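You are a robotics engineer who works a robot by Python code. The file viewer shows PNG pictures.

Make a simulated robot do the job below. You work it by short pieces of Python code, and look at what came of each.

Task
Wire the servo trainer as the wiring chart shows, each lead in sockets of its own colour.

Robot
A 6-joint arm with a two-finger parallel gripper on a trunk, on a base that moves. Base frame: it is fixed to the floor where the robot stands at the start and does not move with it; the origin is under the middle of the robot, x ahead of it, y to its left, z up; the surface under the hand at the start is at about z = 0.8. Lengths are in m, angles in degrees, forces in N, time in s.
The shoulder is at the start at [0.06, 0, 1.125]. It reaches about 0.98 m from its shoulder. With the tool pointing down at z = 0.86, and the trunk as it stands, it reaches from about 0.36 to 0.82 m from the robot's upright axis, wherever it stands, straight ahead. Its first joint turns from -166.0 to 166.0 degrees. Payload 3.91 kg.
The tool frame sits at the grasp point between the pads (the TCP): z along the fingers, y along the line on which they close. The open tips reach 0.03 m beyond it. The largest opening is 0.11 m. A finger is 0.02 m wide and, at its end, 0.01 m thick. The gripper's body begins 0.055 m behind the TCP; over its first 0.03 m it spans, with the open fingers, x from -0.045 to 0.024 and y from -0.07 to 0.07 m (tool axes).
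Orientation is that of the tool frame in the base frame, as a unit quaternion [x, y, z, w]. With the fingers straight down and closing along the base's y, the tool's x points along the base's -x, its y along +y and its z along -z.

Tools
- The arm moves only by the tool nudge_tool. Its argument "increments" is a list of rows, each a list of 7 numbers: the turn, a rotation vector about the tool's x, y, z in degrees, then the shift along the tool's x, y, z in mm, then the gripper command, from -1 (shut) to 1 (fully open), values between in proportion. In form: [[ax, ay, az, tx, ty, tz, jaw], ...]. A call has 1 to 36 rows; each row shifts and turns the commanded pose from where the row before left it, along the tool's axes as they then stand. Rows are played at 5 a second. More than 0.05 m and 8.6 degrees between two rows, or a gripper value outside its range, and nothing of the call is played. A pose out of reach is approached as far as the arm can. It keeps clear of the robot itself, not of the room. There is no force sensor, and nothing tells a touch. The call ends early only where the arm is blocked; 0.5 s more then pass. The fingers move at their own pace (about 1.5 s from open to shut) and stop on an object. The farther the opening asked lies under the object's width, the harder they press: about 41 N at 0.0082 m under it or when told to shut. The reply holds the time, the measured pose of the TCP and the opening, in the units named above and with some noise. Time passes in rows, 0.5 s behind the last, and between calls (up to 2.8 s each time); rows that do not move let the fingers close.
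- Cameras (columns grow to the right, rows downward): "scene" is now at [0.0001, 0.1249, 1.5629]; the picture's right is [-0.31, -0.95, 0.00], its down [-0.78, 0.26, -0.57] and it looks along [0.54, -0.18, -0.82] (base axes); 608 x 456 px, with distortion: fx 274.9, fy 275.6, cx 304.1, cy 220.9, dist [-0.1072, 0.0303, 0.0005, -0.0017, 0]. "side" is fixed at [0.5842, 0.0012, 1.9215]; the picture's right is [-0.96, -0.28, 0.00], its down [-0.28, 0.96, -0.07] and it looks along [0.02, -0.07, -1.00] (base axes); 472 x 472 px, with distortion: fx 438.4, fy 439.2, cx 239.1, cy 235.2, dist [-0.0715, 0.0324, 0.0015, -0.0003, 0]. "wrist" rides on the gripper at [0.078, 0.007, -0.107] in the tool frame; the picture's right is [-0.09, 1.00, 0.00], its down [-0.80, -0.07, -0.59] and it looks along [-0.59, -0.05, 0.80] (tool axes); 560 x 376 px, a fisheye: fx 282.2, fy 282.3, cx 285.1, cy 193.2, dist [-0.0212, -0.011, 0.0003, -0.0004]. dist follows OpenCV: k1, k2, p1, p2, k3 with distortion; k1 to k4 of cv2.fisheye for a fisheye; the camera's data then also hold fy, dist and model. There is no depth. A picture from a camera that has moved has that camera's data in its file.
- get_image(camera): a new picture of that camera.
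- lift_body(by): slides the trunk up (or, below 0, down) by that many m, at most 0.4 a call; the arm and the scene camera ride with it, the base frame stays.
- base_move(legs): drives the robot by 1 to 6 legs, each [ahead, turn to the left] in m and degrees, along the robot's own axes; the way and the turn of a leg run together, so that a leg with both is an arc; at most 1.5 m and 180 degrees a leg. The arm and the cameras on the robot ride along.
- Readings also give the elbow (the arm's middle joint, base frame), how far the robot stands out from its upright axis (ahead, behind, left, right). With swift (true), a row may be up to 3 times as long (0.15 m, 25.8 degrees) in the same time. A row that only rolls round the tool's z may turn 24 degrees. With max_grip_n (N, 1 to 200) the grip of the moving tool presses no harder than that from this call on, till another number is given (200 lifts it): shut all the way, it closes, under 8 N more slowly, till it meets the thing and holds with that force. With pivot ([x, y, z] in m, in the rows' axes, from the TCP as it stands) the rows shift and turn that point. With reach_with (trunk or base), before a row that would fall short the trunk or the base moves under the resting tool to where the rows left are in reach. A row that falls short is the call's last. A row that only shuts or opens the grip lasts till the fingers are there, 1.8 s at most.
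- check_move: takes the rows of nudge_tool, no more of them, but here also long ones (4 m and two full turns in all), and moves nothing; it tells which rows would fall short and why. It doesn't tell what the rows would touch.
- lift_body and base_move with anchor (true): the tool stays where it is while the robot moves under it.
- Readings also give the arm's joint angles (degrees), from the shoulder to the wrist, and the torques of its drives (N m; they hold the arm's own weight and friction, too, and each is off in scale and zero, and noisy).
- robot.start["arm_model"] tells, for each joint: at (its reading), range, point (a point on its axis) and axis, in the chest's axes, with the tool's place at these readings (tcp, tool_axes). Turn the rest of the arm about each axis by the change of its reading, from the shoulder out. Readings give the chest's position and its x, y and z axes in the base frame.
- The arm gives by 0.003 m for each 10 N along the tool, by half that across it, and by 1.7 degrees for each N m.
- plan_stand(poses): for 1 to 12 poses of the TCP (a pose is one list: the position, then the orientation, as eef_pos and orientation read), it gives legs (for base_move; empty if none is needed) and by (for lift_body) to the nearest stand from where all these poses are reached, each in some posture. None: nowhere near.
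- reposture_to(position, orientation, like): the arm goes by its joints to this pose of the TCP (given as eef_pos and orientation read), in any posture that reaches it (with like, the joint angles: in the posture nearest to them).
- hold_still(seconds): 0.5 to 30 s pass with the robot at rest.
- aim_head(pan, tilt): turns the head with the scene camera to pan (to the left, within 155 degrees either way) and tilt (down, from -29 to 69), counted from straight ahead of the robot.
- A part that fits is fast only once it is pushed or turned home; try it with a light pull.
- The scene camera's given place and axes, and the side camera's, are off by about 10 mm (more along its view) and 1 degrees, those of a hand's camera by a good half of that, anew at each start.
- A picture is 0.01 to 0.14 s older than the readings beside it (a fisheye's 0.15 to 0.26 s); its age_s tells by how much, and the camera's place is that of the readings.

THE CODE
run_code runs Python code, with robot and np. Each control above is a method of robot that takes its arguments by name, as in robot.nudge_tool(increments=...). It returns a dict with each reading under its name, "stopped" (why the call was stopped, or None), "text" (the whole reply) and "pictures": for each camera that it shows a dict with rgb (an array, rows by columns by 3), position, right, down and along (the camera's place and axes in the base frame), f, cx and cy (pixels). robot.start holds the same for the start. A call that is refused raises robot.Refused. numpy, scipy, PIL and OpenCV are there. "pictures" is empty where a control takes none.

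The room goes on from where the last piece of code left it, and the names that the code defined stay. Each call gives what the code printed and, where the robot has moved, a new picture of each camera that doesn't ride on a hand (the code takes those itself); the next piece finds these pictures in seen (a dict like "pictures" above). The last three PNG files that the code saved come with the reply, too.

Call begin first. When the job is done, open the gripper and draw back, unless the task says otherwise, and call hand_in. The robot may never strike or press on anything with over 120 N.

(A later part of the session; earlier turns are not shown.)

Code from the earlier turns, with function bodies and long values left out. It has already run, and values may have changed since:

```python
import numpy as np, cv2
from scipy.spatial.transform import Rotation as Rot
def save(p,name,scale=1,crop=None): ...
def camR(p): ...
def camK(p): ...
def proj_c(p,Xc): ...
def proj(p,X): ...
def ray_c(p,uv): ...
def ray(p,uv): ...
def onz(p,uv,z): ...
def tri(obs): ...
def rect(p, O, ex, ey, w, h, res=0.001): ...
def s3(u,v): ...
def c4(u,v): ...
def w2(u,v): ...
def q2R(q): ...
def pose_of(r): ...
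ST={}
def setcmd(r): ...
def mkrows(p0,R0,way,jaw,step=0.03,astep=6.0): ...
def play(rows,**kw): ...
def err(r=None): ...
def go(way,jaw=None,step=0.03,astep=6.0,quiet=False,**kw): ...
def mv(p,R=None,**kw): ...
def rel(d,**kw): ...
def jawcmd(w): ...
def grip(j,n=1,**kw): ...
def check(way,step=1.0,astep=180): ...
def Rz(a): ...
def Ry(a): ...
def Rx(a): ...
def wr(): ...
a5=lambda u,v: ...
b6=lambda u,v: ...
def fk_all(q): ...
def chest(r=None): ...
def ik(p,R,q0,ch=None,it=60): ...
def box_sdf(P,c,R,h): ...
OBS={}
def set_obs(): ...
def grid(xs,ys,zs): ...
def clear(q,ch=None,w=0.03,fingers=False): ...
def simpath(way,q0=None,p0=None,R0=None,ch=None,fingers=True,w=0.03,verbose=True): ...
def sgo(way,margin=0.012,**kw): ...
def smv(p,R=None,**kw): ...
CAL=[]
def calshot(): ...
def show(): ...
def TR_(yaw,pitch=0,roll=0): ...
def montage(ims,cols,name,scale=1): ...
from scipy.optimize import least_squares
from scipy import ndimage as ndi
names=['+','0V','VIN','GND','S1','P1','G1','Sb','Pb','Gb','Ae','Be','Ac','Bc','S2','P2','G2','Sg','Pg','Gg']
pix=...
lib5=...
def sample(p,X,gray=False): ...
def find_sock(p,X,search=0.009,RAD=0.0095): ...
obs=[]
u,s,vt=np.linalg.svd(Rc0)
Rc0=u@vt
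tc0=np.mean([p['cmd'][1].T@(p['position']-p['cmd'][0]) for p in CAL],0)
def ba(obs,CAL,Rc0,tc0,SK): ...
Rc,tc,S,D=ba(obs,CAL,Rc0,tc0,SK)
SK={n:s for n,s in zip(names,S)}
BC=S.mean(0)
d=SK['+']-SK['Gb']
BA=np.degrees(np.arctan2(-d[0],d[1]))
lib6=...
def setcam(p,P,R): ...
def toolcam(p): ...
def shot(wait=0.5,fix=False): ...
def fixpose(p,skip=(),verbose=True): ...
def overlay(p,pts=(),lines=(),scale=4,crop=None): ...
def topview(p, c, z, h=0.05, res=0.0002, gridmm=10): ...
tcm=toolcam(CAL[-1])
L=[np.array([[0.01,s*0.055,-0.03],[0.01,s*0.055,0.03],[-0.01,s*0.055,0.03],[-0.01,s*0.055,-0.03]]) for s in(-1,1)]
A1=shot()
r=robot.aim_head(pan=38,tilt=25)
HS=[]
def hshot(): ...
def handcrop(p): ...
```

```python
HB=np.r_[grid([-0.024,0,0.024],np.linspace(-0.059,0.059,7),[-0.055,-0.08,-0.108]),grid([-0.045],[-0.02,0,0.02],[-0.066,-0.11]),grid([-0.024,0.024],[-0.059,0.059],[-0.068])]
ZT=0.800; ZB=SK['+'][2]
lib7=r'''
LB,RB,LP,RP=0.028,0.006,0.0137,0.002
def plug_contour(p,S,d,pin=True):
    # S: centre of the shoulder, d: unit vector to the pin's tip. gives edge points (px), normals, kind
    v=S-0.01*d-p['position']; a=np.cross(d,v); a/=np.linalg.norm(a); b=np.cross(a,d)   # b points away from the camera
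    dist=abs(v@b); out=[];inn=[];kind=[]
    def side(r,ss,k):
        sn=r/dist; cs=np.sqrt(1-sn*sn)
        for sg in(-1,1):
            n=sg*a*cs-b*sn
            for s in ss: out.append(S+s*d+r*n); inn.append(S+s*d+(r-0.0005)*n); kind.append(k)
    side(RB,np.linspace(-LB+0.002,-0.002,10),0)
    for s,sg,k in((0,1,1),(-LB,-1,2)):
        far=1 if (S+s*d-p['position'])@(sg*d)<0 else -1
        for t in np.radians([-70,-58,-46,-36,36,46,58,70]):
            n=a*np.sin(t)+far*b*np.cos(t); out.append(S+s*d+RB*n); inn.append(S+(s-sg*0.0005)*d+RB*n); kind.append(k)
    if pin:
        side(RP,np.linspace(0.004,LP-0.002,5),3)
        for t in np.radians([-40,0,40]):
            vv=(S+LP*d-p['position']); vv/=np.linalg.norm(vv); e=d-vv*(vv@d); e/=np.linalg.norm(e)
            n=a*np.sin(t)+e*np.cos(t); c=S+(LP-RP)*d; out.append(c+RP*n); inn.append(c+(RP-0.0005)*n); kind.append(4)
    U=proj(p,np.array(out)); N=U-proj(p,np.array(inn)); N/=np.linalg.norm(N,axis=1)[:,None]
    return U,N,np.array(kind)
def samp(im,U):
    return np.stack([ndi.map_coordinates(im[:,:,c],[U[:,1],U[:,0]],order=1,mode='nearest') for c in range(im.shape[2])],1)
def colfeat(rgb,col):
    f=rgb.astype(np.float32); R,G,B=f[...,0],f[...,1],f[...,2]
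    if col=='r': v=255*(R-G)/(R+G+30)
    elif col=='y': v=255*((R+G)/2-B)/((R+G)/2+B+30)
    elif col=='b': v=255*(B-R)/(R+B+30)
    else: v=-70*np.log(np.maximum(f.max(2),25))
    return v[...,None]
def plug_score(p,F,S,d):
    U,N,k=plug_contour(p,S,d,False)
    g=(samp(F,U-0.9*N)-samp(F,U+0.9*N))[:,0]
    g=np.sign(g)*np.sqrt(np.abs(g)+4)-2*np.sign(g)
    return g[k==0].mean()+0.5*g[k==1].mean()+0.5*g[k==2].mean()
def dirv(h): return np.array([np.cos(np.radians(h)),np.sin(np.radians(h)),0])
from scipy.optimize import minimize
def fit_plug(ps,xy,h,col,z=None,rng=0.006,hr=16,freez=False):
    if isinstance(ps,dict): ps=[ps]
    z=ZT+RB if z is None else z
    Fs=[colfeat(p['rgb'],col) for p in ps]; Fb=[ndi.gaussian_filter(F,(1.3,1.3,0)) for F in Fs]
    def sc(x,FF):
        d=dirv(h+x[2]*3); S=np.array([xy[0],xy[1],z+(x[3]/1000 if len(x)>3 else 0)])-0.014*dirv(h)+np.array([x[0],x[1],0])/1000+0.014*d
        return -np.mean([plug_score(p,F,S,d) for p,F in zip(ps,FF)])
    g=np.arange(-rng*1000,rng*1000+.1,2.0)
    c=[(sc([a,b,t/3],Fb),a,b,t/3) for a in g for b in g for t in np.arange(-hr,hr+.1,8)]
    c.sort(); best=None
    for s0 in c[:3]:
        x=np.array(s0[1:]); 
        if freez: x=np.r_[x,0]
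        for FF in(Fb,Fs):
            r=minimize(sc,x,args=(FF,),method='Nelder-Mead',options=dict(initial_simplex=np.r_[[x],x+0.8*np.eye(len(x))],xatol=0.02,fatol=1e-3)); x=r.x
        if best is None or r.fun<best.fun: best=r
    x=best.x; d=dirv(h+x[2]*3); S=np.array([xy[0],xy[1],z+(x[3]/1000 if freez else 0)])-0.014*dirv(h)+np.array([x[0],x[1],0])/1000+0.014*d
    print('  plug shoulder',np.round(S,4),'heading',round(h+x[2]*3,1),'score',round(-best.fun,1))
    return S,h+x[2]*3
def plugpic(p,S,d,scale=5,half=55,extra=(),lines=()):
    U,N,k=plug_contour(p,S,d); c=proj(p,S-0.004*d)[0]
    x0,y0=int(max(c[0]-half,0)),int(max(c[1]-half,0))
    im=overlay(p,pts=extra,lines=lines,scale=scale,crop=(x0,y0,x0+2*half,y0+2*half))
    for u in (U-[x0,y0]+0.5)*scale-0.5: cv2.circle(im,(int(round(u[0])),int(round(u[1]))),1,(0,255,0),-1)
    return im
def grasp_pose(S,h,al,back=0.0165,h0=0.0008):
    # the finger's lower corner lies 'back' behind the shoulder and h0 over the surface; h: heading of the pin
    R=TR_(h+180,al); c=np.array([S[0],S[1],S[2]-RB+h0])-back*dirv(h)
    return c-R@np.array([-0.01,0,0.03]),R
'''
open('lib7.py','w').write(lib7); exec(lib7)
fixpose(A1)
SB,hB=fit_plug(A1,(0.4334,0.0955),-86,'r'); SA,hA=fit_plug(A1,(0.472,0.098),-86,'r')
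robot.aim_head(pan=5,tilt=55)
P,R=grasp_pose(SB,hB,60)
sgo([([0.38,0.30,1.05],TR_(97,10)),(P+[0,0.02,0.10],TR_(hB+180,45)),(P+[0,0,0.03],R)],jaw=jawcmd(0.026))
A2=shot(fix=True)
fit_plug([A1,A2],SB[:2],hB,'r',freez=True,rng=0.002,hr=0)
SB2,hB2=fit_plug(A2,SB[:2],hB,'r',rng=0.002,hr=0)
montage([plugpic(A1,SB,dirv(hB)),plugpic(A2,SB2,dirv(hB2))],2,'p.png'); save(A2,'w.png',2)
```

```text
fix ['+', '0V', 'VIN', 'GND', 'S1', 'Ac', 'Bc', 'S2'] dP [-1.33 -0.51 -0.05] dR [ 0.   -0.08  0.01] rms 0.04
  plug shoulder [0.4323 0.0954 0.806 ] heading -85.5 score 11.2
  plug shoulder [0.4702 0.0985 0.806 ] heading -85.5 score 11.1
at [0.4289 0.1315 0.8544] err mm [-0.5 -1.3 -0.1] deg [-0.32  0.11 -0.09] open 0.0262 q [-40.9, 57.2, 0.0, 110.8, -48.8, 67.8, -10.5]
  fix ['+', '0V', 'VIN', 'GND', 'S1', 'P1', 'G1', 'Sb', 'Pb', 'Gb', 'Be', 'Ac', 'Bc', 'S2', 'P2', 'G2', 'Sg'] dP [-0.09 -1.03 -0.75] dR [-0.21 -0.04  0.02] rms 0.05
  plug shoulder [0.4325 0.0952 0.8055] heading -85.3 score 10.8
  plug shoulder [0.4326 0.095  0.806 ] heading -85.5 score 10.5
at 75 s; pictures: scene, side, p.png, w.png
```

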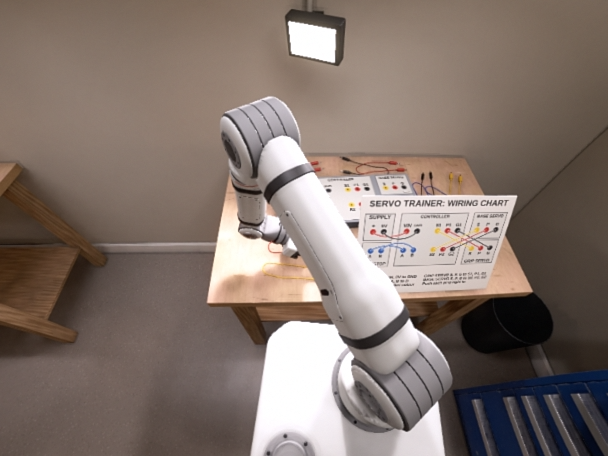

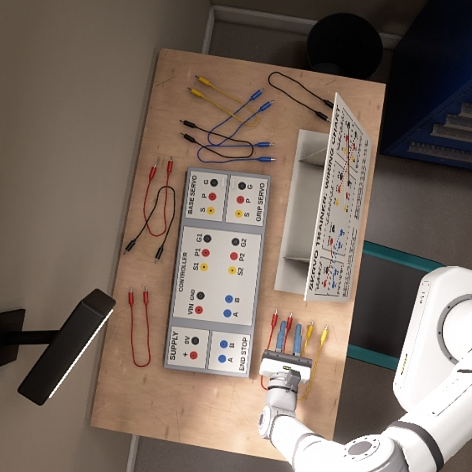

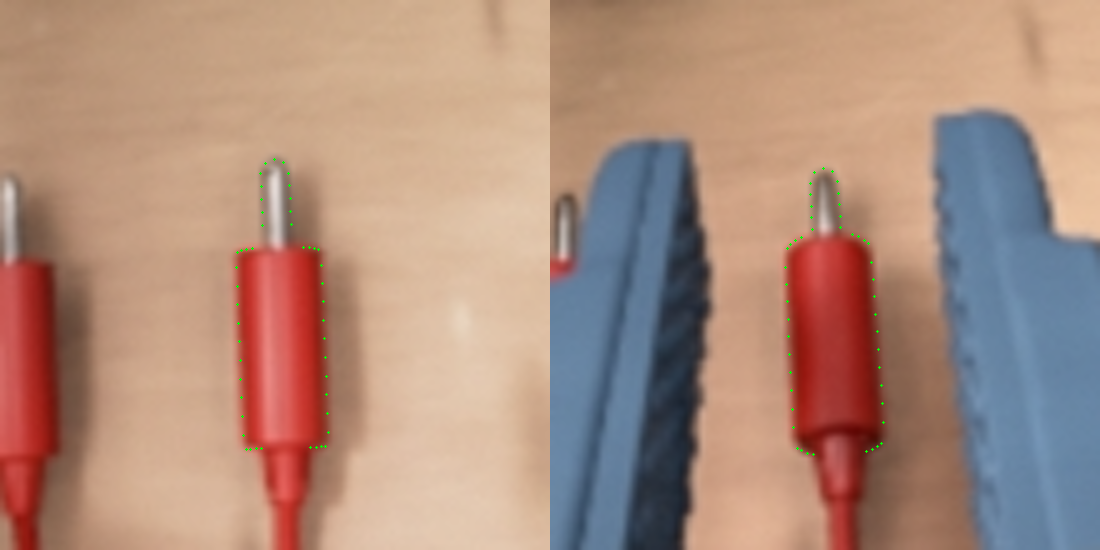

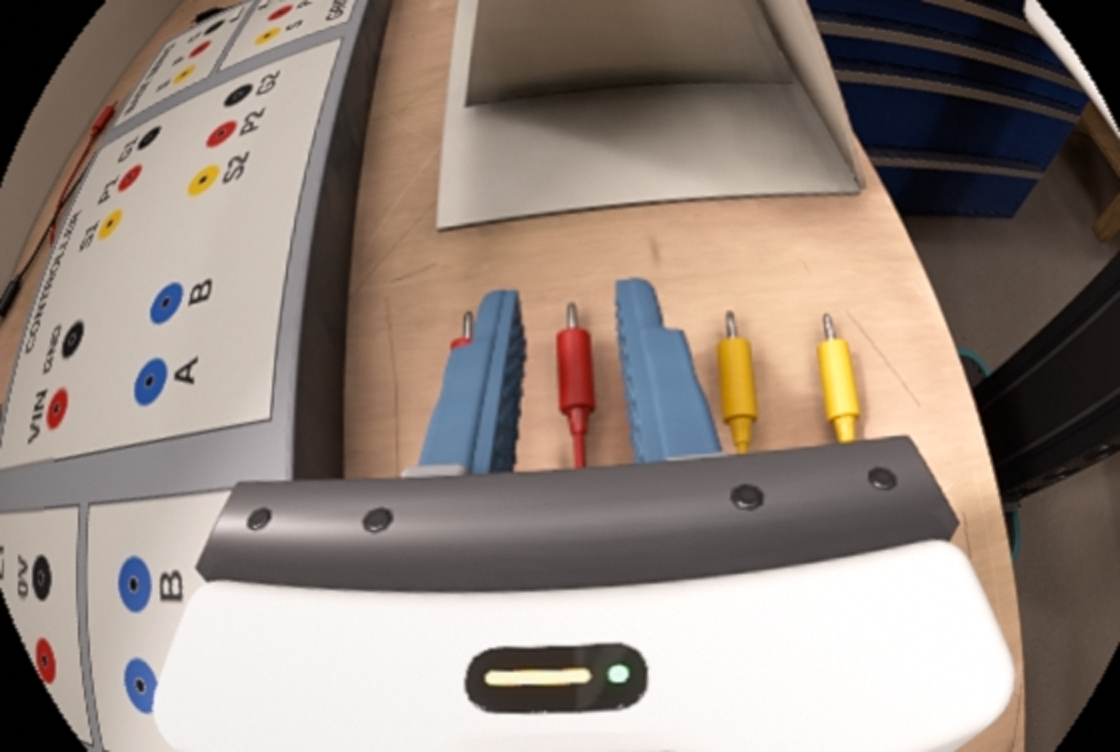

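```python
P,R=grasp_pose(SB2,hB2,60)
off=A2['P']-A2['cmd'][0]
smv(P-off+[0,0,0.004],R,margin=0.005)
A3=shot(fix=True)
off=A3['P']-A3['cmd'][0]
smv(P-off,R,margin=0.005)
A3=shot(fix=True)
print('corner',A3['P']+A3['R']@[-0.01,0,0.03])
grip(-1)
A4=shot(fix=True)
S4,h4=fit_plug(A4,SB2[:2],hB2,'r',rng=0.002,hr=0)
St=A4['R'].T@(S4-A4['P']); dt=A4['R'].T@dirv(h4); print('in tool',St,dt)
montage([plugpic(A3,SB2,dirv(hB2)),plugpic(A4,S4,dirv(h4))],2,'p.png')
```

```text
at [0.4294 0.1327 0.8292] err mm [-0.3 -0.7 -0. ] deg [-0.14  0.21 -0.26] open 0.0262 q [-41.1, 60.7, 0.0, 108.8, -49.1, 66.7, -9.3]
  fix ['VIN', 'GND', 'S1', 'P1', 'G1', 'Sb', 'Pb', 'Ae', 'Be', 'Ac', 'Bc', 'S2', 'P2', 'G2'] dP [-0.48 -0.22 -1.51] dR [-0.17 -0.04 -0.01] rms 0.04
at [0.4287 0.1334 0.8248] err mm [-1.4  0.8 -1.2] deg [-0.14  0.16 -0.04] open 0.0262 q [-41.1, 61.2, 0.0, 108.6, -49.2, 66.5, -9.1]
  fix ['VIN', 'GND', 'S1', 'P1', 'G1', 'Sb', 'Pb', 'Ae', 'Be', 'Ac', 'Bc', 'S2', 'P2', 'G2'] dP [-0.74  0.71 -1.53] dR [-0.18 -0.04 -0.01] rms 0.03
corner [0.431  0.1123 0.8008]
opening 0.0105
  fix ['VIN', 'GND', 'S1', 'P1', 'G1', 'Sb', 'Pb', 'Ae', 'Be', 'Ac', 'Bc', 'S2', 'P2', 'G2'] dP [-0.61 -0.27 -1.61] dR [-0.21 -0.02 -0.02] rms 0.03
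  plug shoulder [0.4326 0.0956 0.806 ] heading -84.8 score 9.1
in tool [ 0.0024 -0.0002  0.0411] [ 0.4967 -0.0118  0.8678]
at 79 s; pictures: scene, side, p.png
```

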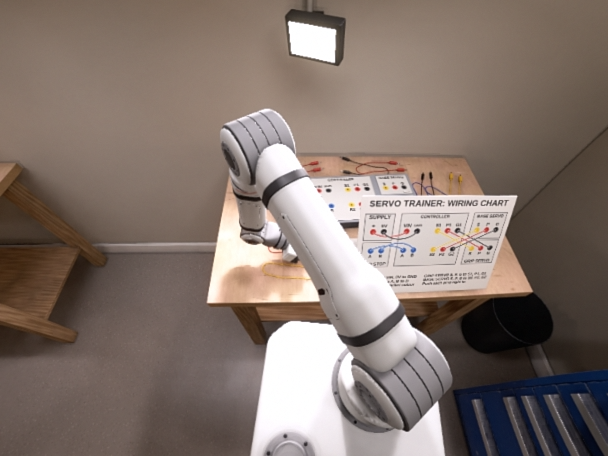

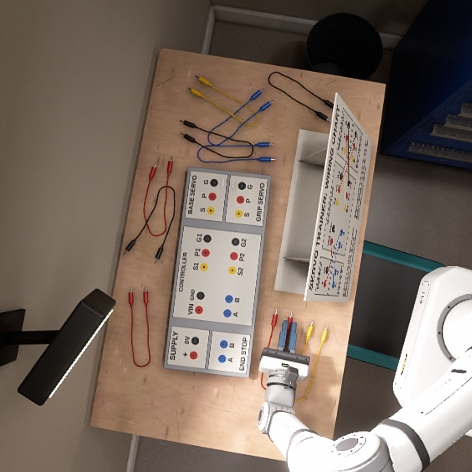

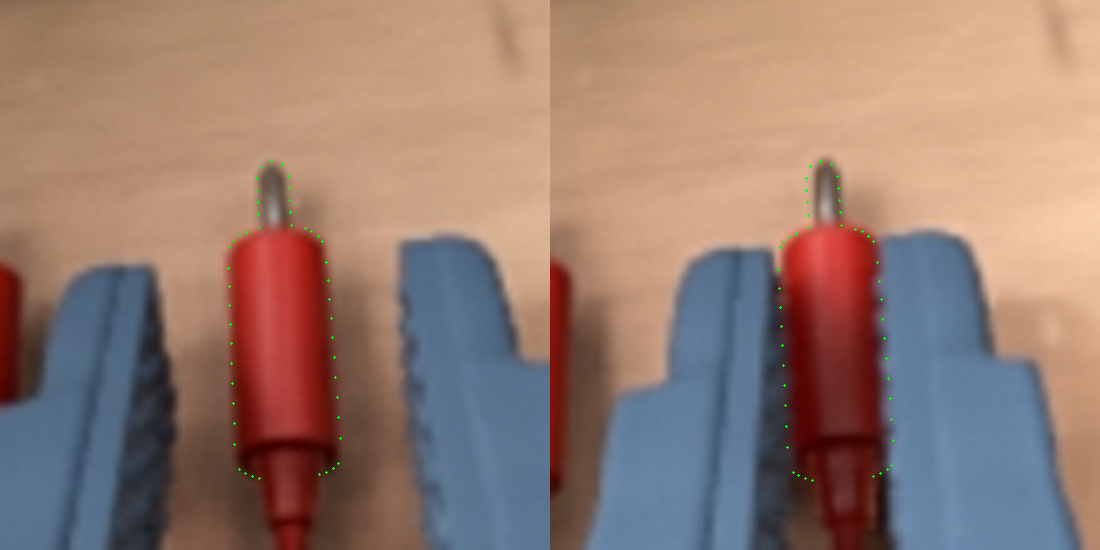

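```python
lib8=r'''
def ins_pose(X,yaw,hgt,H=None):
    # pin's tip hgt above X
    H=H or ST['H']; St,dt=H
    al=np.degrees(np.arctan2(dt[2],dt[0]))
    R=TR_(yaw,al-90)
    return np.array(X)+[0,0,hgt]-R@(St+LP*dt),R
def tipw(p):
    St,dt=ST['H']; return p['P']+p['R']@(St+LP*dt)
def circ(X,r,n=40):
    a=np.linspace(0,2*np.pi,n); return np.array(X)+np.c_[r*np.cos(a),r*np.sin(a),0*a]
def handpic(p,n=None,scale=8,half=32):
    St,dt=ST['H']; S=p['P']+p['R']@St; d=p['R']@dt
    U,N,k=plug_contour(p,S,d); c=proj(toolcam(p),St+0.006*dt)[0]
    x0,y0=int(c[0]-half),int(c[1]-half)
    im=overlay(p,pts=[SK[n]] if n else [],scale=scale,crop=(x0,y0,x0+2*half,y0+2*half))
    for u in (U-[x0,y0]+0.5)*scale-0.5: cv2.circle(im,(int(round(u[0])),int(round(u[1]))),1,(0,255,255),-1)
    return im
'''
open('lib8.py','w').write(lib8); exec(lib8)
St[1]=0; dt[1]=0; dt/=np.linalg.norm(dt); ST['H']=(St,dt)
rel([0,0,0.04])
B0=shot()
P,R=ins_pose(SK['+'],100,0.012)
sgo([(np.array([0.47,0.19,0.93]),TR_(97,30)),(P+[-0.04,0.02,0.04],TR_(100,-15)),(P+[0,0,0.02],R),(P,R)])
B1=shot(fix=True); print('tip',(tipw(B1)-SK['+'])*1000)
montage([handpic(B0),handpic(B1,'+')],2,'p.png'); save(B1,'w.png',2)
```

```text
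at [0.4298 0.1311 0.865 ] err mm [-0.3 -1.5 -1. ] deg [ 0.04  0.12 -0.11] open 0.0105 q [-41.0, 55.6, 0.0, 111.4, -48.5, 68.2, -11.4]
at [0.6394 0.2288 0.9026] err mm [-0.4 -0.6  0.3] deg [ 0.35 -0.16  0.19] open 0.0105 q [-12.1, 52.8, 0.0, 86.8, 42.5, 47.7, -119.4]
  fix ['+', '0V', 'Ae', 'Be'] dP [-0.66  0.31 -1.06] dR [ 0.13 -0.08  0.09] rms 0.05
tip [-0.6138  0.4208 10.9718]
at 86 s; pictures: scene, side, p.png, w.png
```

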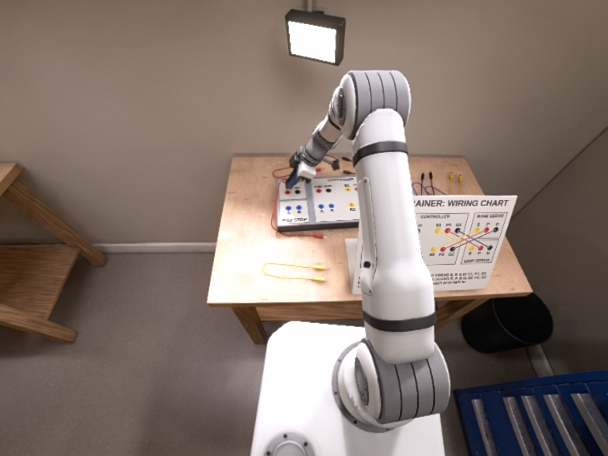

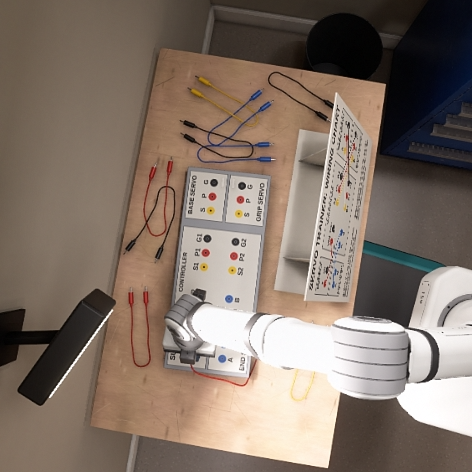

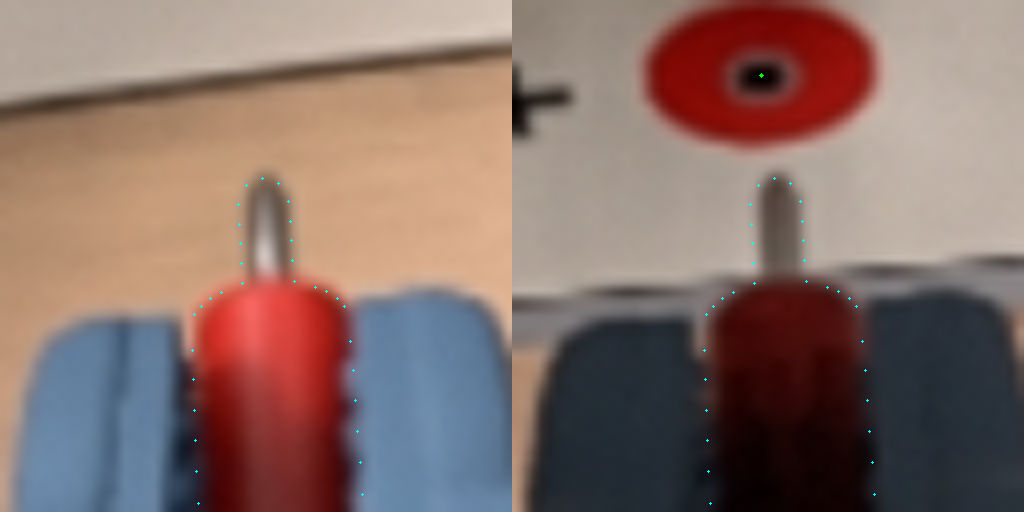

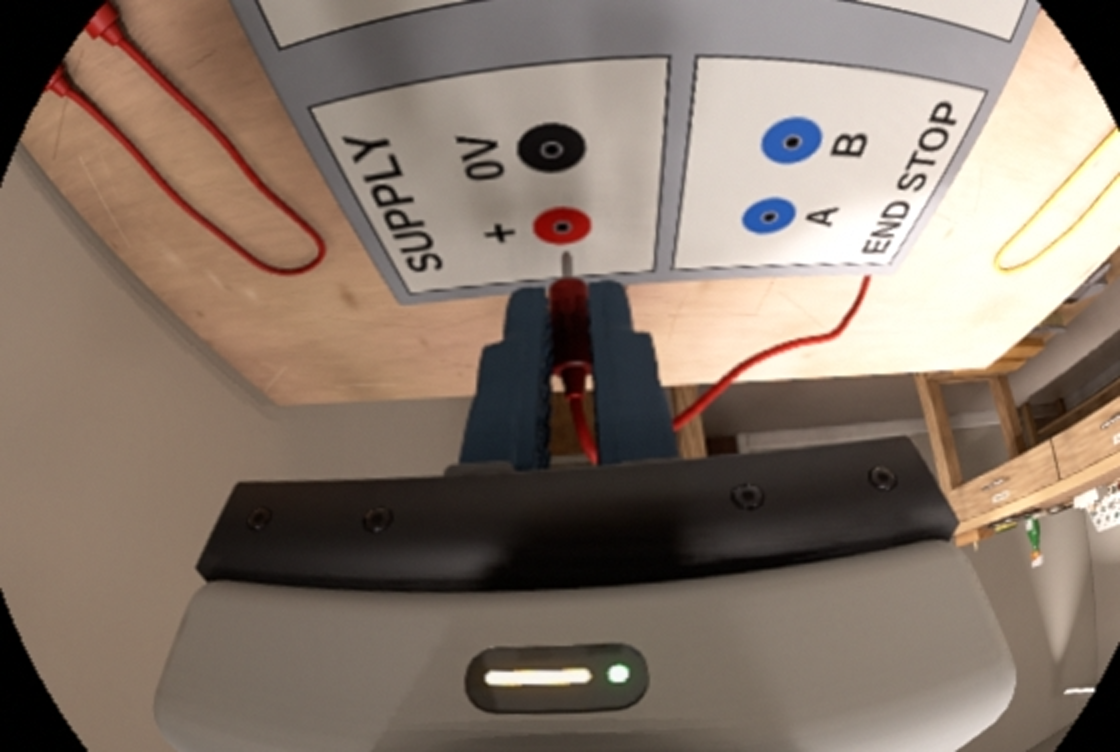

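```python
RP=0.0018
ST['H']=(St+0.0004*dt+[0,0.00025,0],dt)
def servo(n,hgt,tol=0.0003,tries=3,p=None,dxy=(0,0)):
    for i in range(tries+1):
        if p is None: p=shot(); fixpose(p,skip=[n] if hgt<0.008 else [],verbose=False)
        e=SK[n]+[dxy[0],dxy[1],hgt]-tipw(p)
        print('  tip-socket mm',np.round((tipw(p)-SK[n])*1000,2),'lag',np.round((p['P']-p['cmd'][0])*1000,2))
        if i==tries or (np.linalg.norm(e[:2])<tol and abs(e[2])<0.001): return p
        rel(e,quiet=True); p=None
def push(n,dz,step=0.003):
    rel([0,0,-dz],quiet=True,step=step)
    p=shot(); ob=fixpose(p,skip=[n],verbose=False)
    print('  push: tip-socket mm',np.round((tipw(p)-SK[n])*1000,2),'lag',np.round((p['P']-p['cmd'][0])*1000,2),len(ob),'tq',p['r']['joint torques'],'open',p['r']['opening'])
    return p
B2=servo('+',0.002,p=B1)
B3=push('+',0.003); B4=push('+',0.003)
montage([handpic(b,'+') for b in (B2,B3,B4)],3,'p.png')
```

```text
tip-socket mm [-0.86  0.38 10.57] lag [-0.66  0.31 -1.06]
  tip-socket mm [0.41 0.31 1.78] lag [-0.28  0.67 -1.27]
  tip-socket mm [-0.34 -0.65  2.36] lag [-0.57  0.06 -0.91]
  tip-socket mm [-0.21  0.36  2.04] lag [-0.81  0.39 -0.87]
  push: tip-socket mm [ 0.24  0.44 -0.99] lag [-0.37  0.47 -0.9 ] 3 tq [0.77, -24.94, -0.89, -6.74, 0.34, 0.41, -0.06] open 0.0105
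  push: tip-socket mm [ 0.09  0.07 -2.88] lag [-0.45  0.13  0.21] 3 tq [-0.03, -24.3, -0.84, -6.7, 0.48, 0.24, -0.06] open 0.0105
at 93 s; pictures: scene, side, p.png
```

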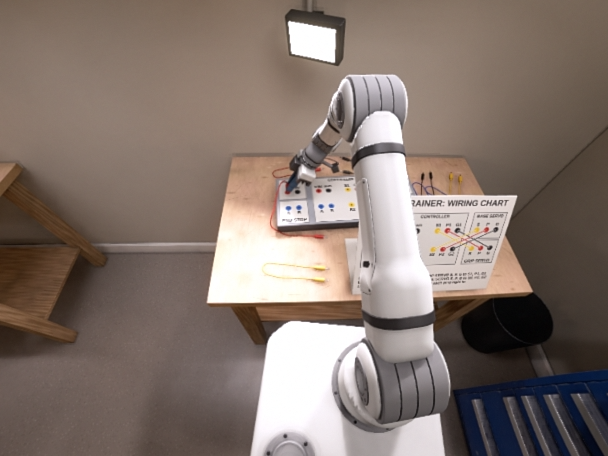

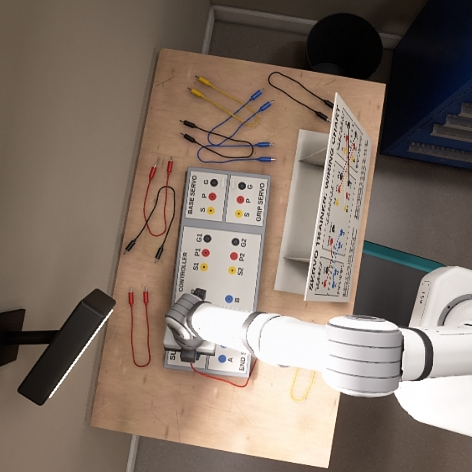

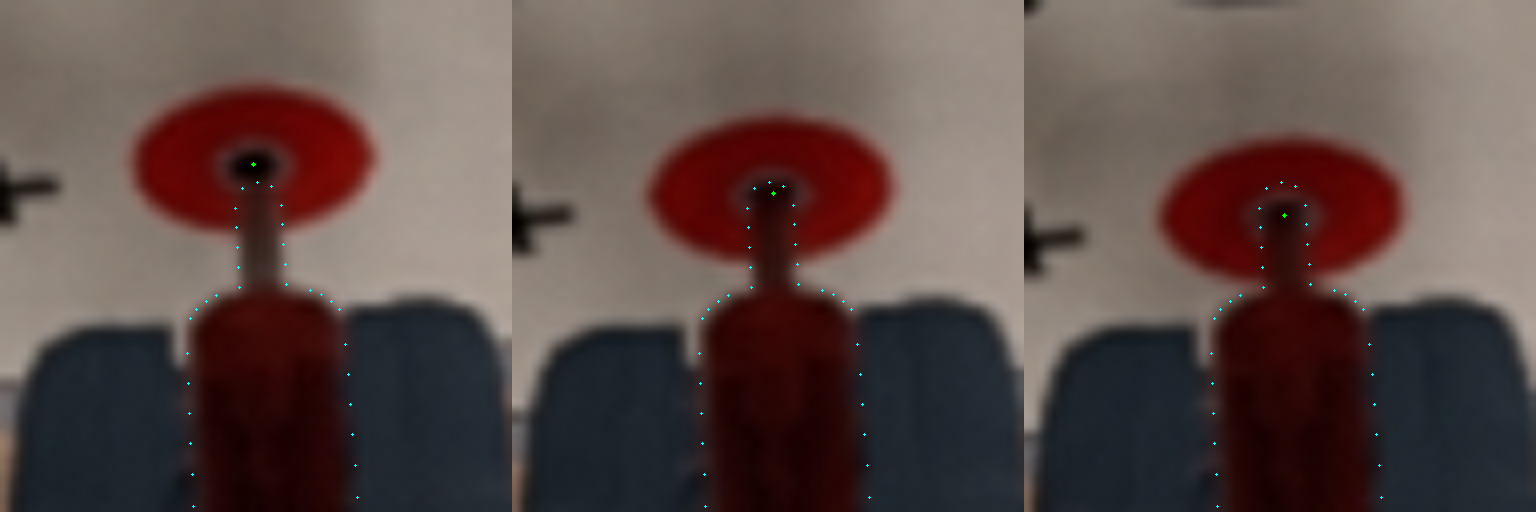

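```python
Bs=[push('+',0.003) for i in range(4)]
montage([handpic(b,'+',scale=6) for b in Bs],4,'p.png')
```

```text
push: tip-socket mm [ 0.12  0.   -5.88] lag [-0.43  0.04  0.2 ] 3 tq [0.74, -23.59, -0.7, -6.35, 0.19, 0.1, -0.09] open 0.0105
  push: tip-socket mm [ 0.06  0.09 -7.94] lag [-0.46  0.1   1.14] 3 tq [0.94, -22.41, -0.94, -5.66, 0.04, -0.1, -0.06] open 0.0105
  push: tip-socket mm [ 0.1   0.03 -9.08] lag [-0.41  0.03  2.99] 3 tq [1.04, -20.9, -0.88, -4.81, -0.18, -0.39, -0.01] open 0.0105
  push: tip-socket mm [  0.1    0.03 -12.59] lag [-0.39  0.01  2.48] 3 tq [1.0, -20.56, -0.82, -4.96, -0.19, -0.33, -0.09] open 0.0105
at 98 s; pictures: scene, side, p.png
```

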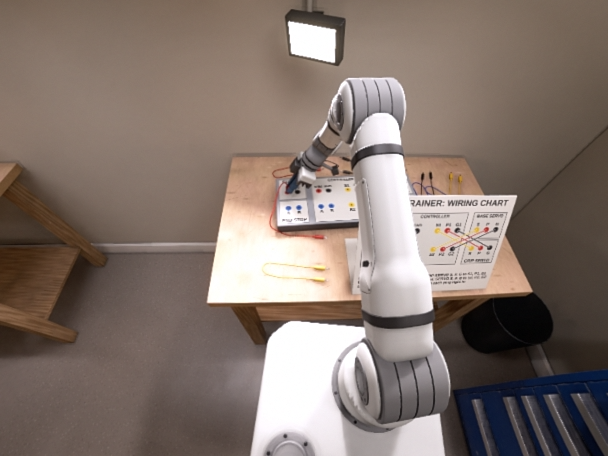

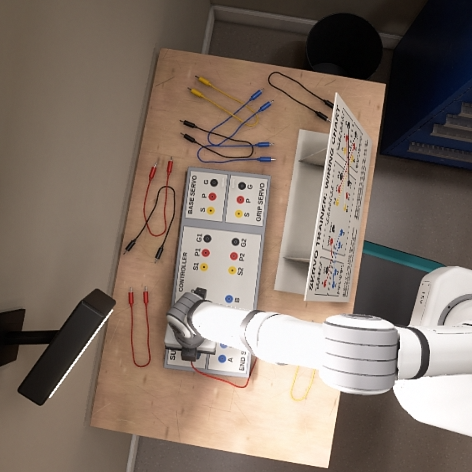

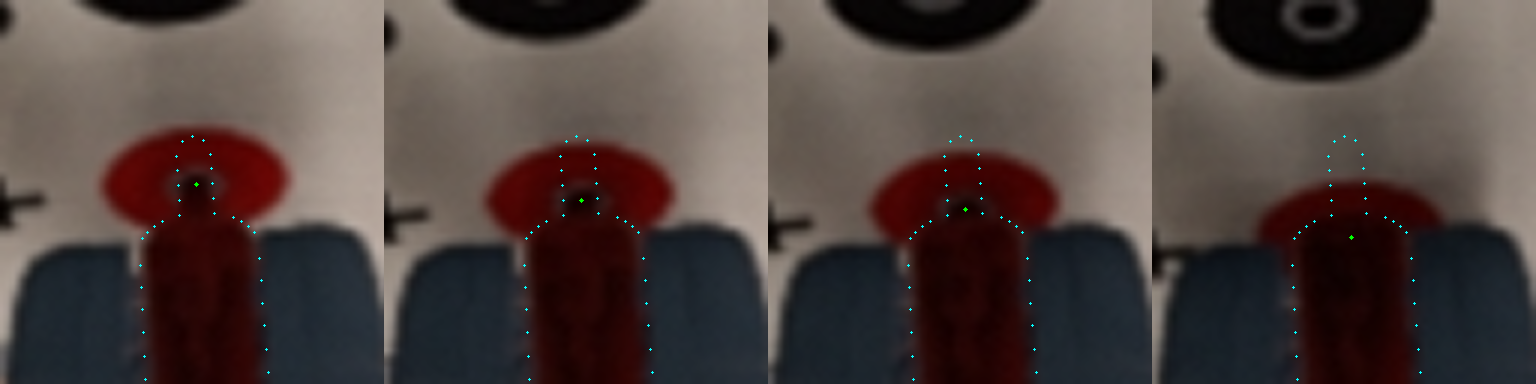

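```python
Bs=[push('+',0.002) for i in range(2)]
```

```text
push: tip-socket mm [  0.1    0.03 -14.1 ] lag [-0.4  -0.01  2.95] 3 tq [1.11, -20.03, -0.77, -4.74, -0.25, -0.44, -0.09] open 0.0105
  push: tip-socket mm [  0.12   0.   -14.14] lag [-0.35 -0.06  4.9 ] 3 tq [1.08, -18.51, -0.72, -3.95, -0.45, -0.66, -0.09] open 0.0105
at 100 s; pictures: scene, side
```

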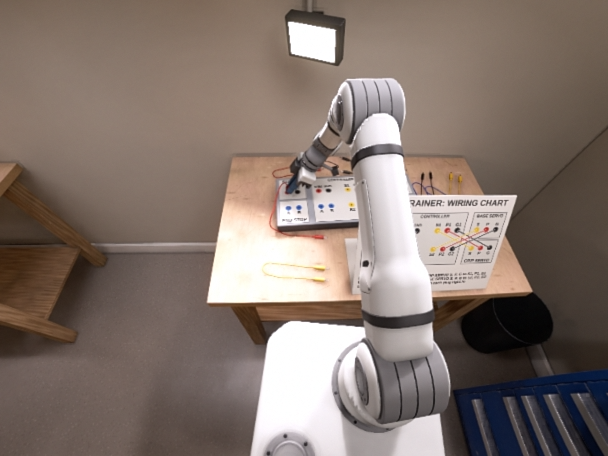

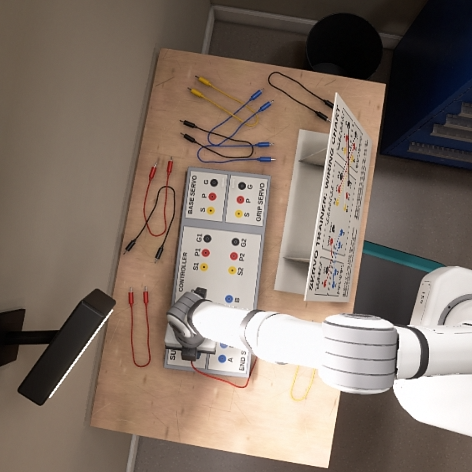

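```python
def release(lag=0.005,w=0.026,back=0.07):
    rel([0,0,lag],quiet=True)
    grip(jawcmd(w))
    p=shot()
    go([(ST['p']-0.03*ST['R'][:,2],ST['R']),(ST['p']-back*ST['R'][:,2]+[0,0,0.02],ST['R'])],step=0.015,quiet=True)
    return p
C1=release()
C2=shot(); ST['full']=['+']; fixpose(C2)
sgo([(np.array([0.56,0.24,1.0]),TR_(97,25))])
C3=shot(fix=True)
montage([plugpic(C1,SK['+'],np.array([0,0,-1.])),plugpic(C2,SK['+'],np.array([0,0,-1.]))],2,'p.png'); save(C3,'w.png',2)
```

```text
opening 0.0266
  fix ['0V', 'Ae', 'Be'] dP [-0.84 -0.13 -0.57] dR [-0.05 -0.02  0.08] rms 0.03
at [0.5597 0.238  0.9999] err mm [-0.3 -2.  -0.1] deg [-0.11 -0.11 -0.33] open 0.0266 q [-33.6, 40.4, 0.0, 91.6, -25.4, 62.4, -48.3]
  fix ['0V', 'VIN', 'GND', 'Ae', 'Be', 'Ac', 'Bc'] dP [ 0.13 -0.19  0.33] dR [-0.14 -0.03 -0.23] rms 0.05
at 106 s; pictures: scene, side, p.png, w.png
```

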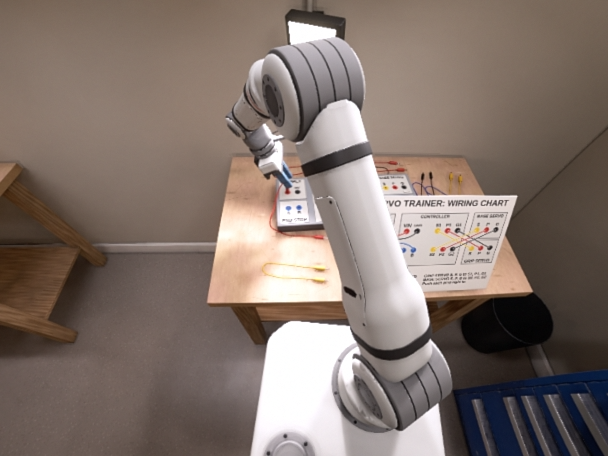

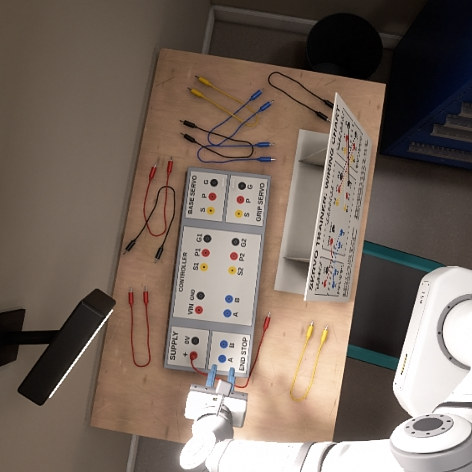

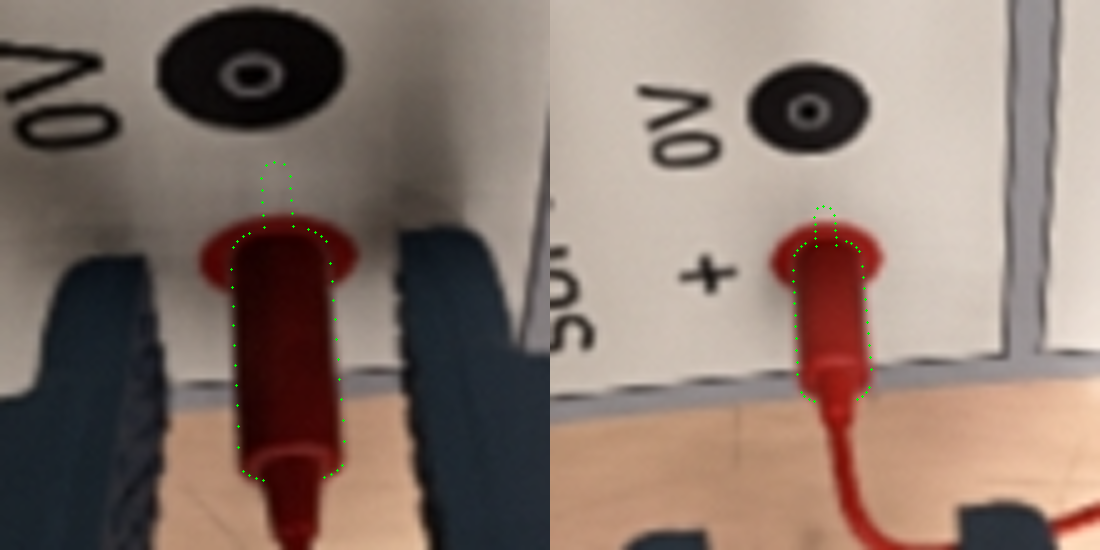

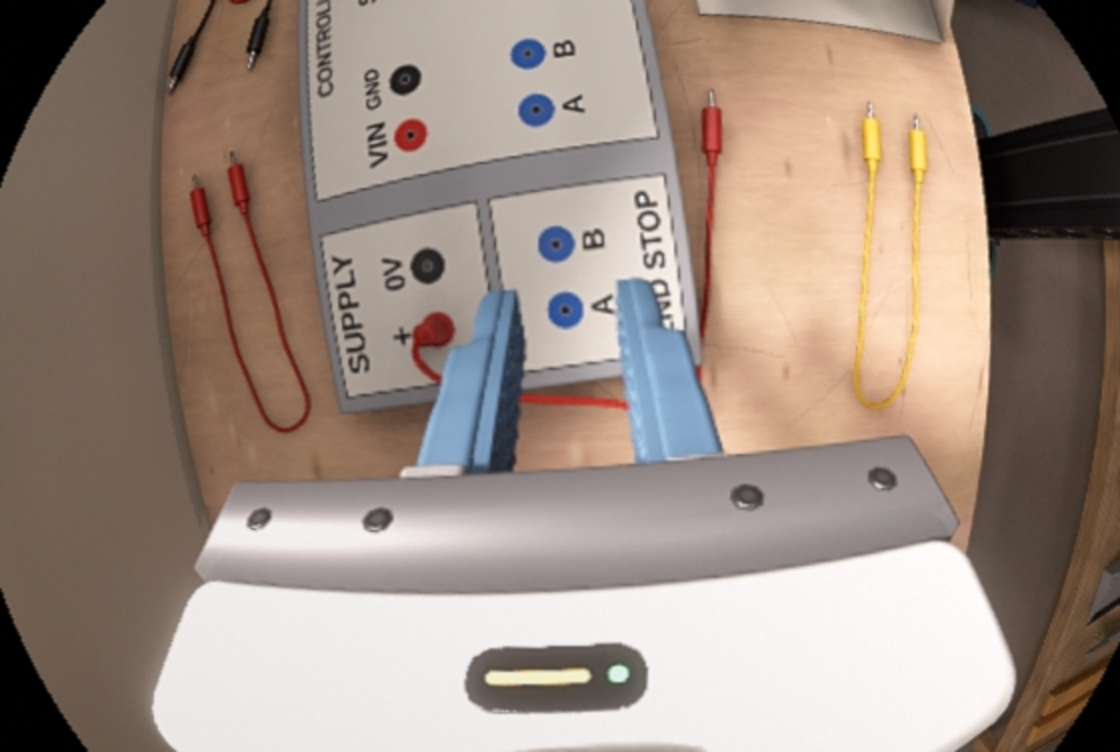

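```python
EU=dirv(BA); EV=dirv(BA+90)
def B2W(u,v,z=None): return np.array([BC[0],BC[1],ZB if z is None else z])+u*EU+v*EV
def W2B(X): X=np.asarray(X)-BC; return np.array([X[:2]@EU[:2],X[:2]@EV[:2]])
def bview(p,u0,u1,v0,v1,z,res=0.0005,g=0.05):
    # up = +u, left = +v
    im=rect(p,B2W(u1,v1,z),-EV,-EU,v1-v0,u1-u0,res).copy()
    for k in range(int(np.ceil(u0/g)),int(np.floor(u1/g))+1):
        r=int(round((u1-k*g)/res)); cv2.line(im,(0,r),(8,r),(0,0,255),1); cv2.putText(im,'%d'%round(k*g*1000),(10,r+4),0,0.4,(0,0,255),1,cv2.LINE_AA)
        for j in range(int(np.ceil(v0/g)),int(np.floor(v1/g))+1): cv2.circle(im,(int(round((v1-j*g)/res)),r),1,(0,160,0),-1)
    for k in range(int(np.ceil(v0/g)),int(np.floor(v1/g))+1):
        r=int(round((v1-k*g)/res)); cv2.line(im,(r,0),(r,8),(0,0,255),1); cv2.putText(im,'%d'%round(k*g*1000),(r-12,20),0,0.4,(0,0,255),1,cv2.LINE_AA)
    return im
save(bview(CAL[0],-0.16,0.26,-0.36,0.36,ZB,0.0006),'a.png')
g=onz(C3,w2(711,104),0.806)[0]
S5,h5=fit_plug(C3,g[:2],-95,'r'); print(W2B(S5))
# correct the side camera with the sockets
def fixcam(p,zs=None):
    ob=[]
    return ob
save(bview(C3,-0.22,0.0,0.04,0.32,0.806,0.0004),'b.png')
print({n:np.round(W2B(SK[n]),3).tolist() for n in names})
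```

```text
plug shoulder [0.486  0.1095 0.806 ] heading -88.8 score 10.5
[-0.1376  0.1118]
{'+': [0.035, 0.221], '0V': [0.035, 0.186], 'VIN': [0.035, 0.111], 'GND': [0.035, 0.076], 'S1': [0.035, 0.006], 'P1': [0.035, -0.029], 'G1': [0.035, -0.064], 'Sb': [0.035, -0.134], 'Pb': [0.035, -0.169], 'Gb': [0.035, -0.204], 'Ae': [-0.035, 0.221], 'Be': [-0.035, 0.186], 'Ac': [-0.035, 0.111], 'Bc': [-0.035, 0.076], 'S2': [-0.035, 0.006], 'P2': [-0.035, -0.029], 'G2': [-0.035, -0.064], 'Sg': [-0.035, -0.134], 'Pg': [-0.035, -0.169], 'Gg': [-0.035, -0.204]}
at 106 s; pictures: a.png, b.png
```

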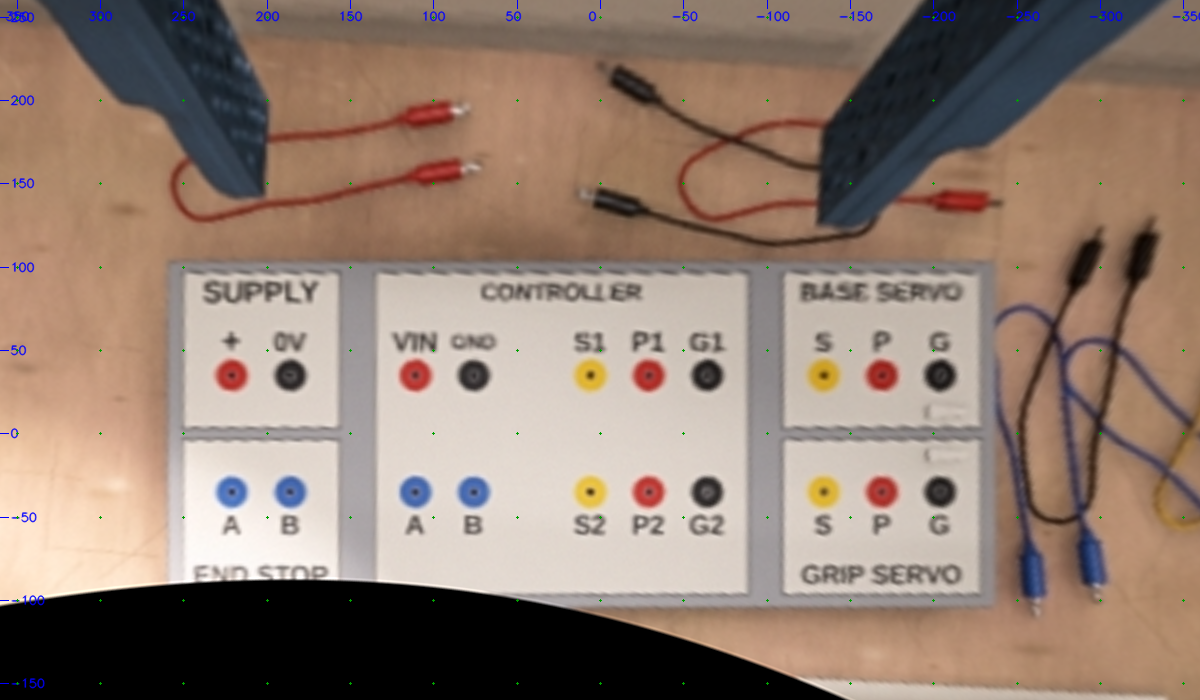

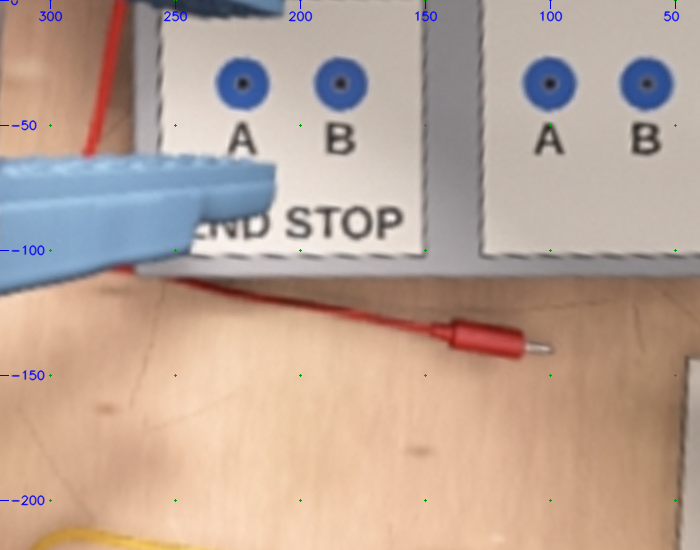

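```python
OBS['board']=(B2W(0,0.011,0.8),Rz(BA),np.array([0.1045,0.2485,0.04]))
lib9=r'''
def handmask(w):
    M=np.zeros((376,560),np.uint8); t=toolcam(CAL[0])
    cv2.fillPoly(M,[np.array([[92,278],[104,238],[125,232],[455,212],[482,225],[485,270],[515,340],[510,376],[72,376],[74,340]],np.int32)],1)
    for s in(-1,1):
        pts=np.r_[grid([-0.011,0.011],[s*(w/2-0.0005),s*(w/2+0.011)],[0.031,0.0]),grid([-0.013,0.013],[s*(w/2-0.0005),s*(w/2+0.018)],[0.008,-0.055])]
        cv2.fillConvexPoly(M,cv2.convexHull(np.round(proj(t,pts)).astype(np.int32)),1)
    yy,xx=np.mgrid[:376,:560]
    M[np.hypot(xx-285,yy-193)>283]=1
    return M
FRES=0.0004; FH=22
def fpatch(p,X,h,M=None):
    g=np.arange(-h,h+1)*FRES; a,b=np.meshgrid(g,g)
    P=X+a[...,None]*(-EV)+b[...,None]*(-EU)
    uv=proj(p,P.reshape(-1,3)).astype(np.float32)
    if uv[:,0].min()<1 or uv[:,0].max()>558 or uv[:,1].min()<1 or uv[:,1].max()>374: return None
    if M is not None and M[np.round(uv[:,1]).astype(int),np.round(uv[:,0]).astype(int)].any(): return None
    if 'gray' not in p: p['gray']=p['rgb'].astype(np.float32).mean(2)
    return cv2.remap(p['gray'],uv[:,0].reshape(a.shape),uv[:,1].reshape(a.shape),cv2.INTER_CUBIC)
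def fquality(p,X):
    v=p['position']-X; d=np.linalg.norm(v); return (v[2]/d)/d
def fmatch(p,F,M,s=8,thr=0.85):
    if fquality(p,F['X'])<1.0 or (F['X']-p['position'])@p['along']<0.02: return None
    if fpatch(p,F['X'],FH,M) is None: return None
    I=fpatch(p,F['X'],FH+s)
    if I is None: return None
    I=I/ (cv2.GaussianBlur(cv2.dilate(I,np.ones((15,15))),(0,0),5)+1)
    v=p['position']-F['X']; d=np.linalg.norm(v); px=d/282/FRES*0.55
    e=np.array([-v@EV,-v@EU]); e/=np.linalg.norm(e)+1e-9; el=v[2]/d
    C=max(px**2-F['px']**2,0.1)*np.eye(2)+px**2*(1/el**2-1)*np.outer(e,e)
    k=np.arange(-9,10); a,b=np.meshgrid(k,k); Ci=np.linalg.inv(C)
    K=np.exp(-0.5*(Ci[0,0]*a*a+2*Ci[0,1]*a*b+Ci[1,1]*b*b)); K/=K.sum()
    T=cv2.filter2D(F['T'],-1,K.astype(np.float32))[6:-6,6:-6]
    Cc=cv2.matchTemplate(I.astype(np.float32),T.astype(np.float32),cv2.TM_CCOEFF_NORMED)
    j,i=np.unravel_index(Cc.argmax(),Cc.shape)
    if Cc[j,i]<thr or min(i,j)==0 or max(i,j)==2*s: return None
    gx=(Cc[j,i+1]-Cc[j,i-1])/2; gy=(Cc[j+1,i]-Cc[j-1,i])/2
    H=np.array([[Cc[j,i+1]+Cc[j,i-1]-2*Cc[j,i],(Cc[j+1,i+1]+Cc[j-1,i-1]-Cc[j+1,i-1]-Cc[j-1,i+1])/4],[0,Cc[j+1,i]+Cc[j-1,i]-2*Cc[j,i]]]); H[1,0]=H[0,1]
    dd=-np.linalg.solve(H,[gx,gy])
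    if np.abs(dd).max()>1: return None
    X=F['X']-(i+dd[0]-s)*FRES*EV-(j+dd[1]-s)*FRES*EU
    return proj(p,X)[0],Cc[j,i]
def fixpose(p,skip=(),verbose=True):
    ob=[]; M=handmask(p['r']['opening'])
    for n in names:
        if n in skip or n in ST.get('full',()): continue
        if (SK[n]-p['position'])@p['along']<0.02: continue
        f=find_sock(p,SK[n],0.004,0.0093)
        if f is not None: ob.append((n,f[0],SK[n]))
    ns=len(ob)
    for k,F in enumerate(FE):
        m=fmatch(p,F,M,thr=0.9)
        if m is not None: ob.append((k,m[0],F['X']))
    p['nob']=len(ob)
    if not ob:
        if verbose: print('  no landmarks seen')
        return []
    X=np.array([o[2] for o in ob]); U=np.array([o[1] for o in ob]); P0,R0=p['cmd']
    def f(x):
        P=P0+x[:3]; R=Rot.from_rotvec(x[3:]).as_matrix()@R0
        return np.r_[((proj_c(p,(X-(P+R@tc))@(R@Rc))-U)/0.1).ravel(),(x[:3]-[-0.0005,0,-0.0005])/0.001,x[3:]/np.radians(0.2)]
    s=least_squares(f,np.zeros(6),x_scale=1e-3,loss='soft_l1',f_scale=2)
    s=least_squares(f,s.x,x_scale=1e-3,loss='cauchy',f_scale=2); x=s.x
    setcam(p,P0+x[:3],Rot.from_rotvec(x[3:]).as_matrix()@R0)
    p['rms']=float(f(x)[:2*len(ob)].std()*0.1)
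    if verbose: print('  fix',ns,'sockets',len(ob)-ns,'labels; dP',np.round(x[:3]*1000,2),'dR',np.round(np.degrees(x[3:]),2),'rms',round(p['rms'],2))
    return ob
'''
open('lib9.py','w').write(lib9); exec(lib9)
fl=[]
for n in names:
    u,v=W2B(SK[n]); 
    if n in('VIN','GND'): fl+=[(0.056,v+0.005),(0.056,v-0.006)]
    else: fl.append((np.sign(u)*0.0555,v))
fl+=[(0.084,v) for v in(0.228,0.212,0.196,0.18)]+[(0.086,v) for v in(0.06,0.045,0.03,0.015,0,-0.015)]+[(0.085,v) for v in np.arange(-0.128,-0.215,-0.016)]
fl+=[(-0.085,v) for v in np.arange(0.238,0.165,-0.017)]+[(-0.085,v) for v in np.arange(-0.128,-0.215,-0.016)]
fl+=[(s*0.093,v) for s in(-1,1) for v in(0.247,0.159,0.132,-0.087,-0.112,-0.226)]+[(0,v) for v in(0.248,0.157,-0.11)]
M11=handmask(0.11)
views=CAL+[A1]
def build(z):
    FE=[]
    for u,v in fl:
        X=B2W(u,v,z); c=sorted([(-fquality(p,X),k) for k,p in enumerate(views) if (X-p['position'])@p['along']>0.02 and fpatch(p,X,FH+6,M11) is not None])
        if not c: continue
        p=views[c[0][1]]; I=fpatch(p,X,FH+6); I=I/(cv2.GaussianBlur(cv2.dilate(I,np.ones((15,15))),(0,0),5)+1)
        FE.append(dict(X=X,T=I.astype(np.float32),k=c[0][1],px=np.linalg.norm(p['position']-X)/282/FRES*0.55))
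    return FE
FE=build(ZB); out=[]
for F in FE:
    ob=[(p,m[0]) for p in views for m in [fmatch(p,F,M11,thr=0.9)] if m is not None]
    if len(ob)>=3:
        X,res=tri(ob); out.append(np.r_[(X-F['X'])*1000,len(ob),np.abs(res).max()]); F['X2']=X; F['bad']=np.abs(res).max()>0.35
out=np.array(out); print(len(FE),len(out),np.median(out,0),out.std(0))
zl=ZB+np.median(out[:,2])/1000
FE=build(zl); print(zl)
for p in (A4,B1,Bs[-1],C2): 
    P0=p['P'].copy(); fixpose(p,skip=names); print('   vs socket fix',(p['P']-P0)*1000)
```

```text
64 59 [-0.0345 -0.0229  0.0245  8.      0.2   ] [0.0977 0.0942 0.0866 1.8755 0.0679]
0.8398345256195282
  fix 0 sockets 8 labels; dP [-0.78 -0.38 -1.38] dR [-0.17  0.04  0.04] rms 0.02
   vs socket fix [-0.1655 -0.1121  0.2305]
  fix 0 sockets 18 labels; dP [-0.7   0.24 -1.06] dR [ 0.19 -0.11  0.06] rms 0.08
   vs socket fix [-0.0416 -0.0755  0.0048]
  fix 0 sockets 16 labels; dP [-0.46 -0.4   5.05] dR [ 0.6  -0.09  0.07] rms 0.1
   vs socket fix [-0.102  -0.3432  0.1438]
  fix 0 sockets 18 labels; dP [-1.02 -0.13 -0.64] dR [-0.   -0.07  0.07] rms 0.08
   vs socket fix [-0.1809 -0.0083 -0.072 ]
at 106 s; pictures: none, as the robot has not moved
```

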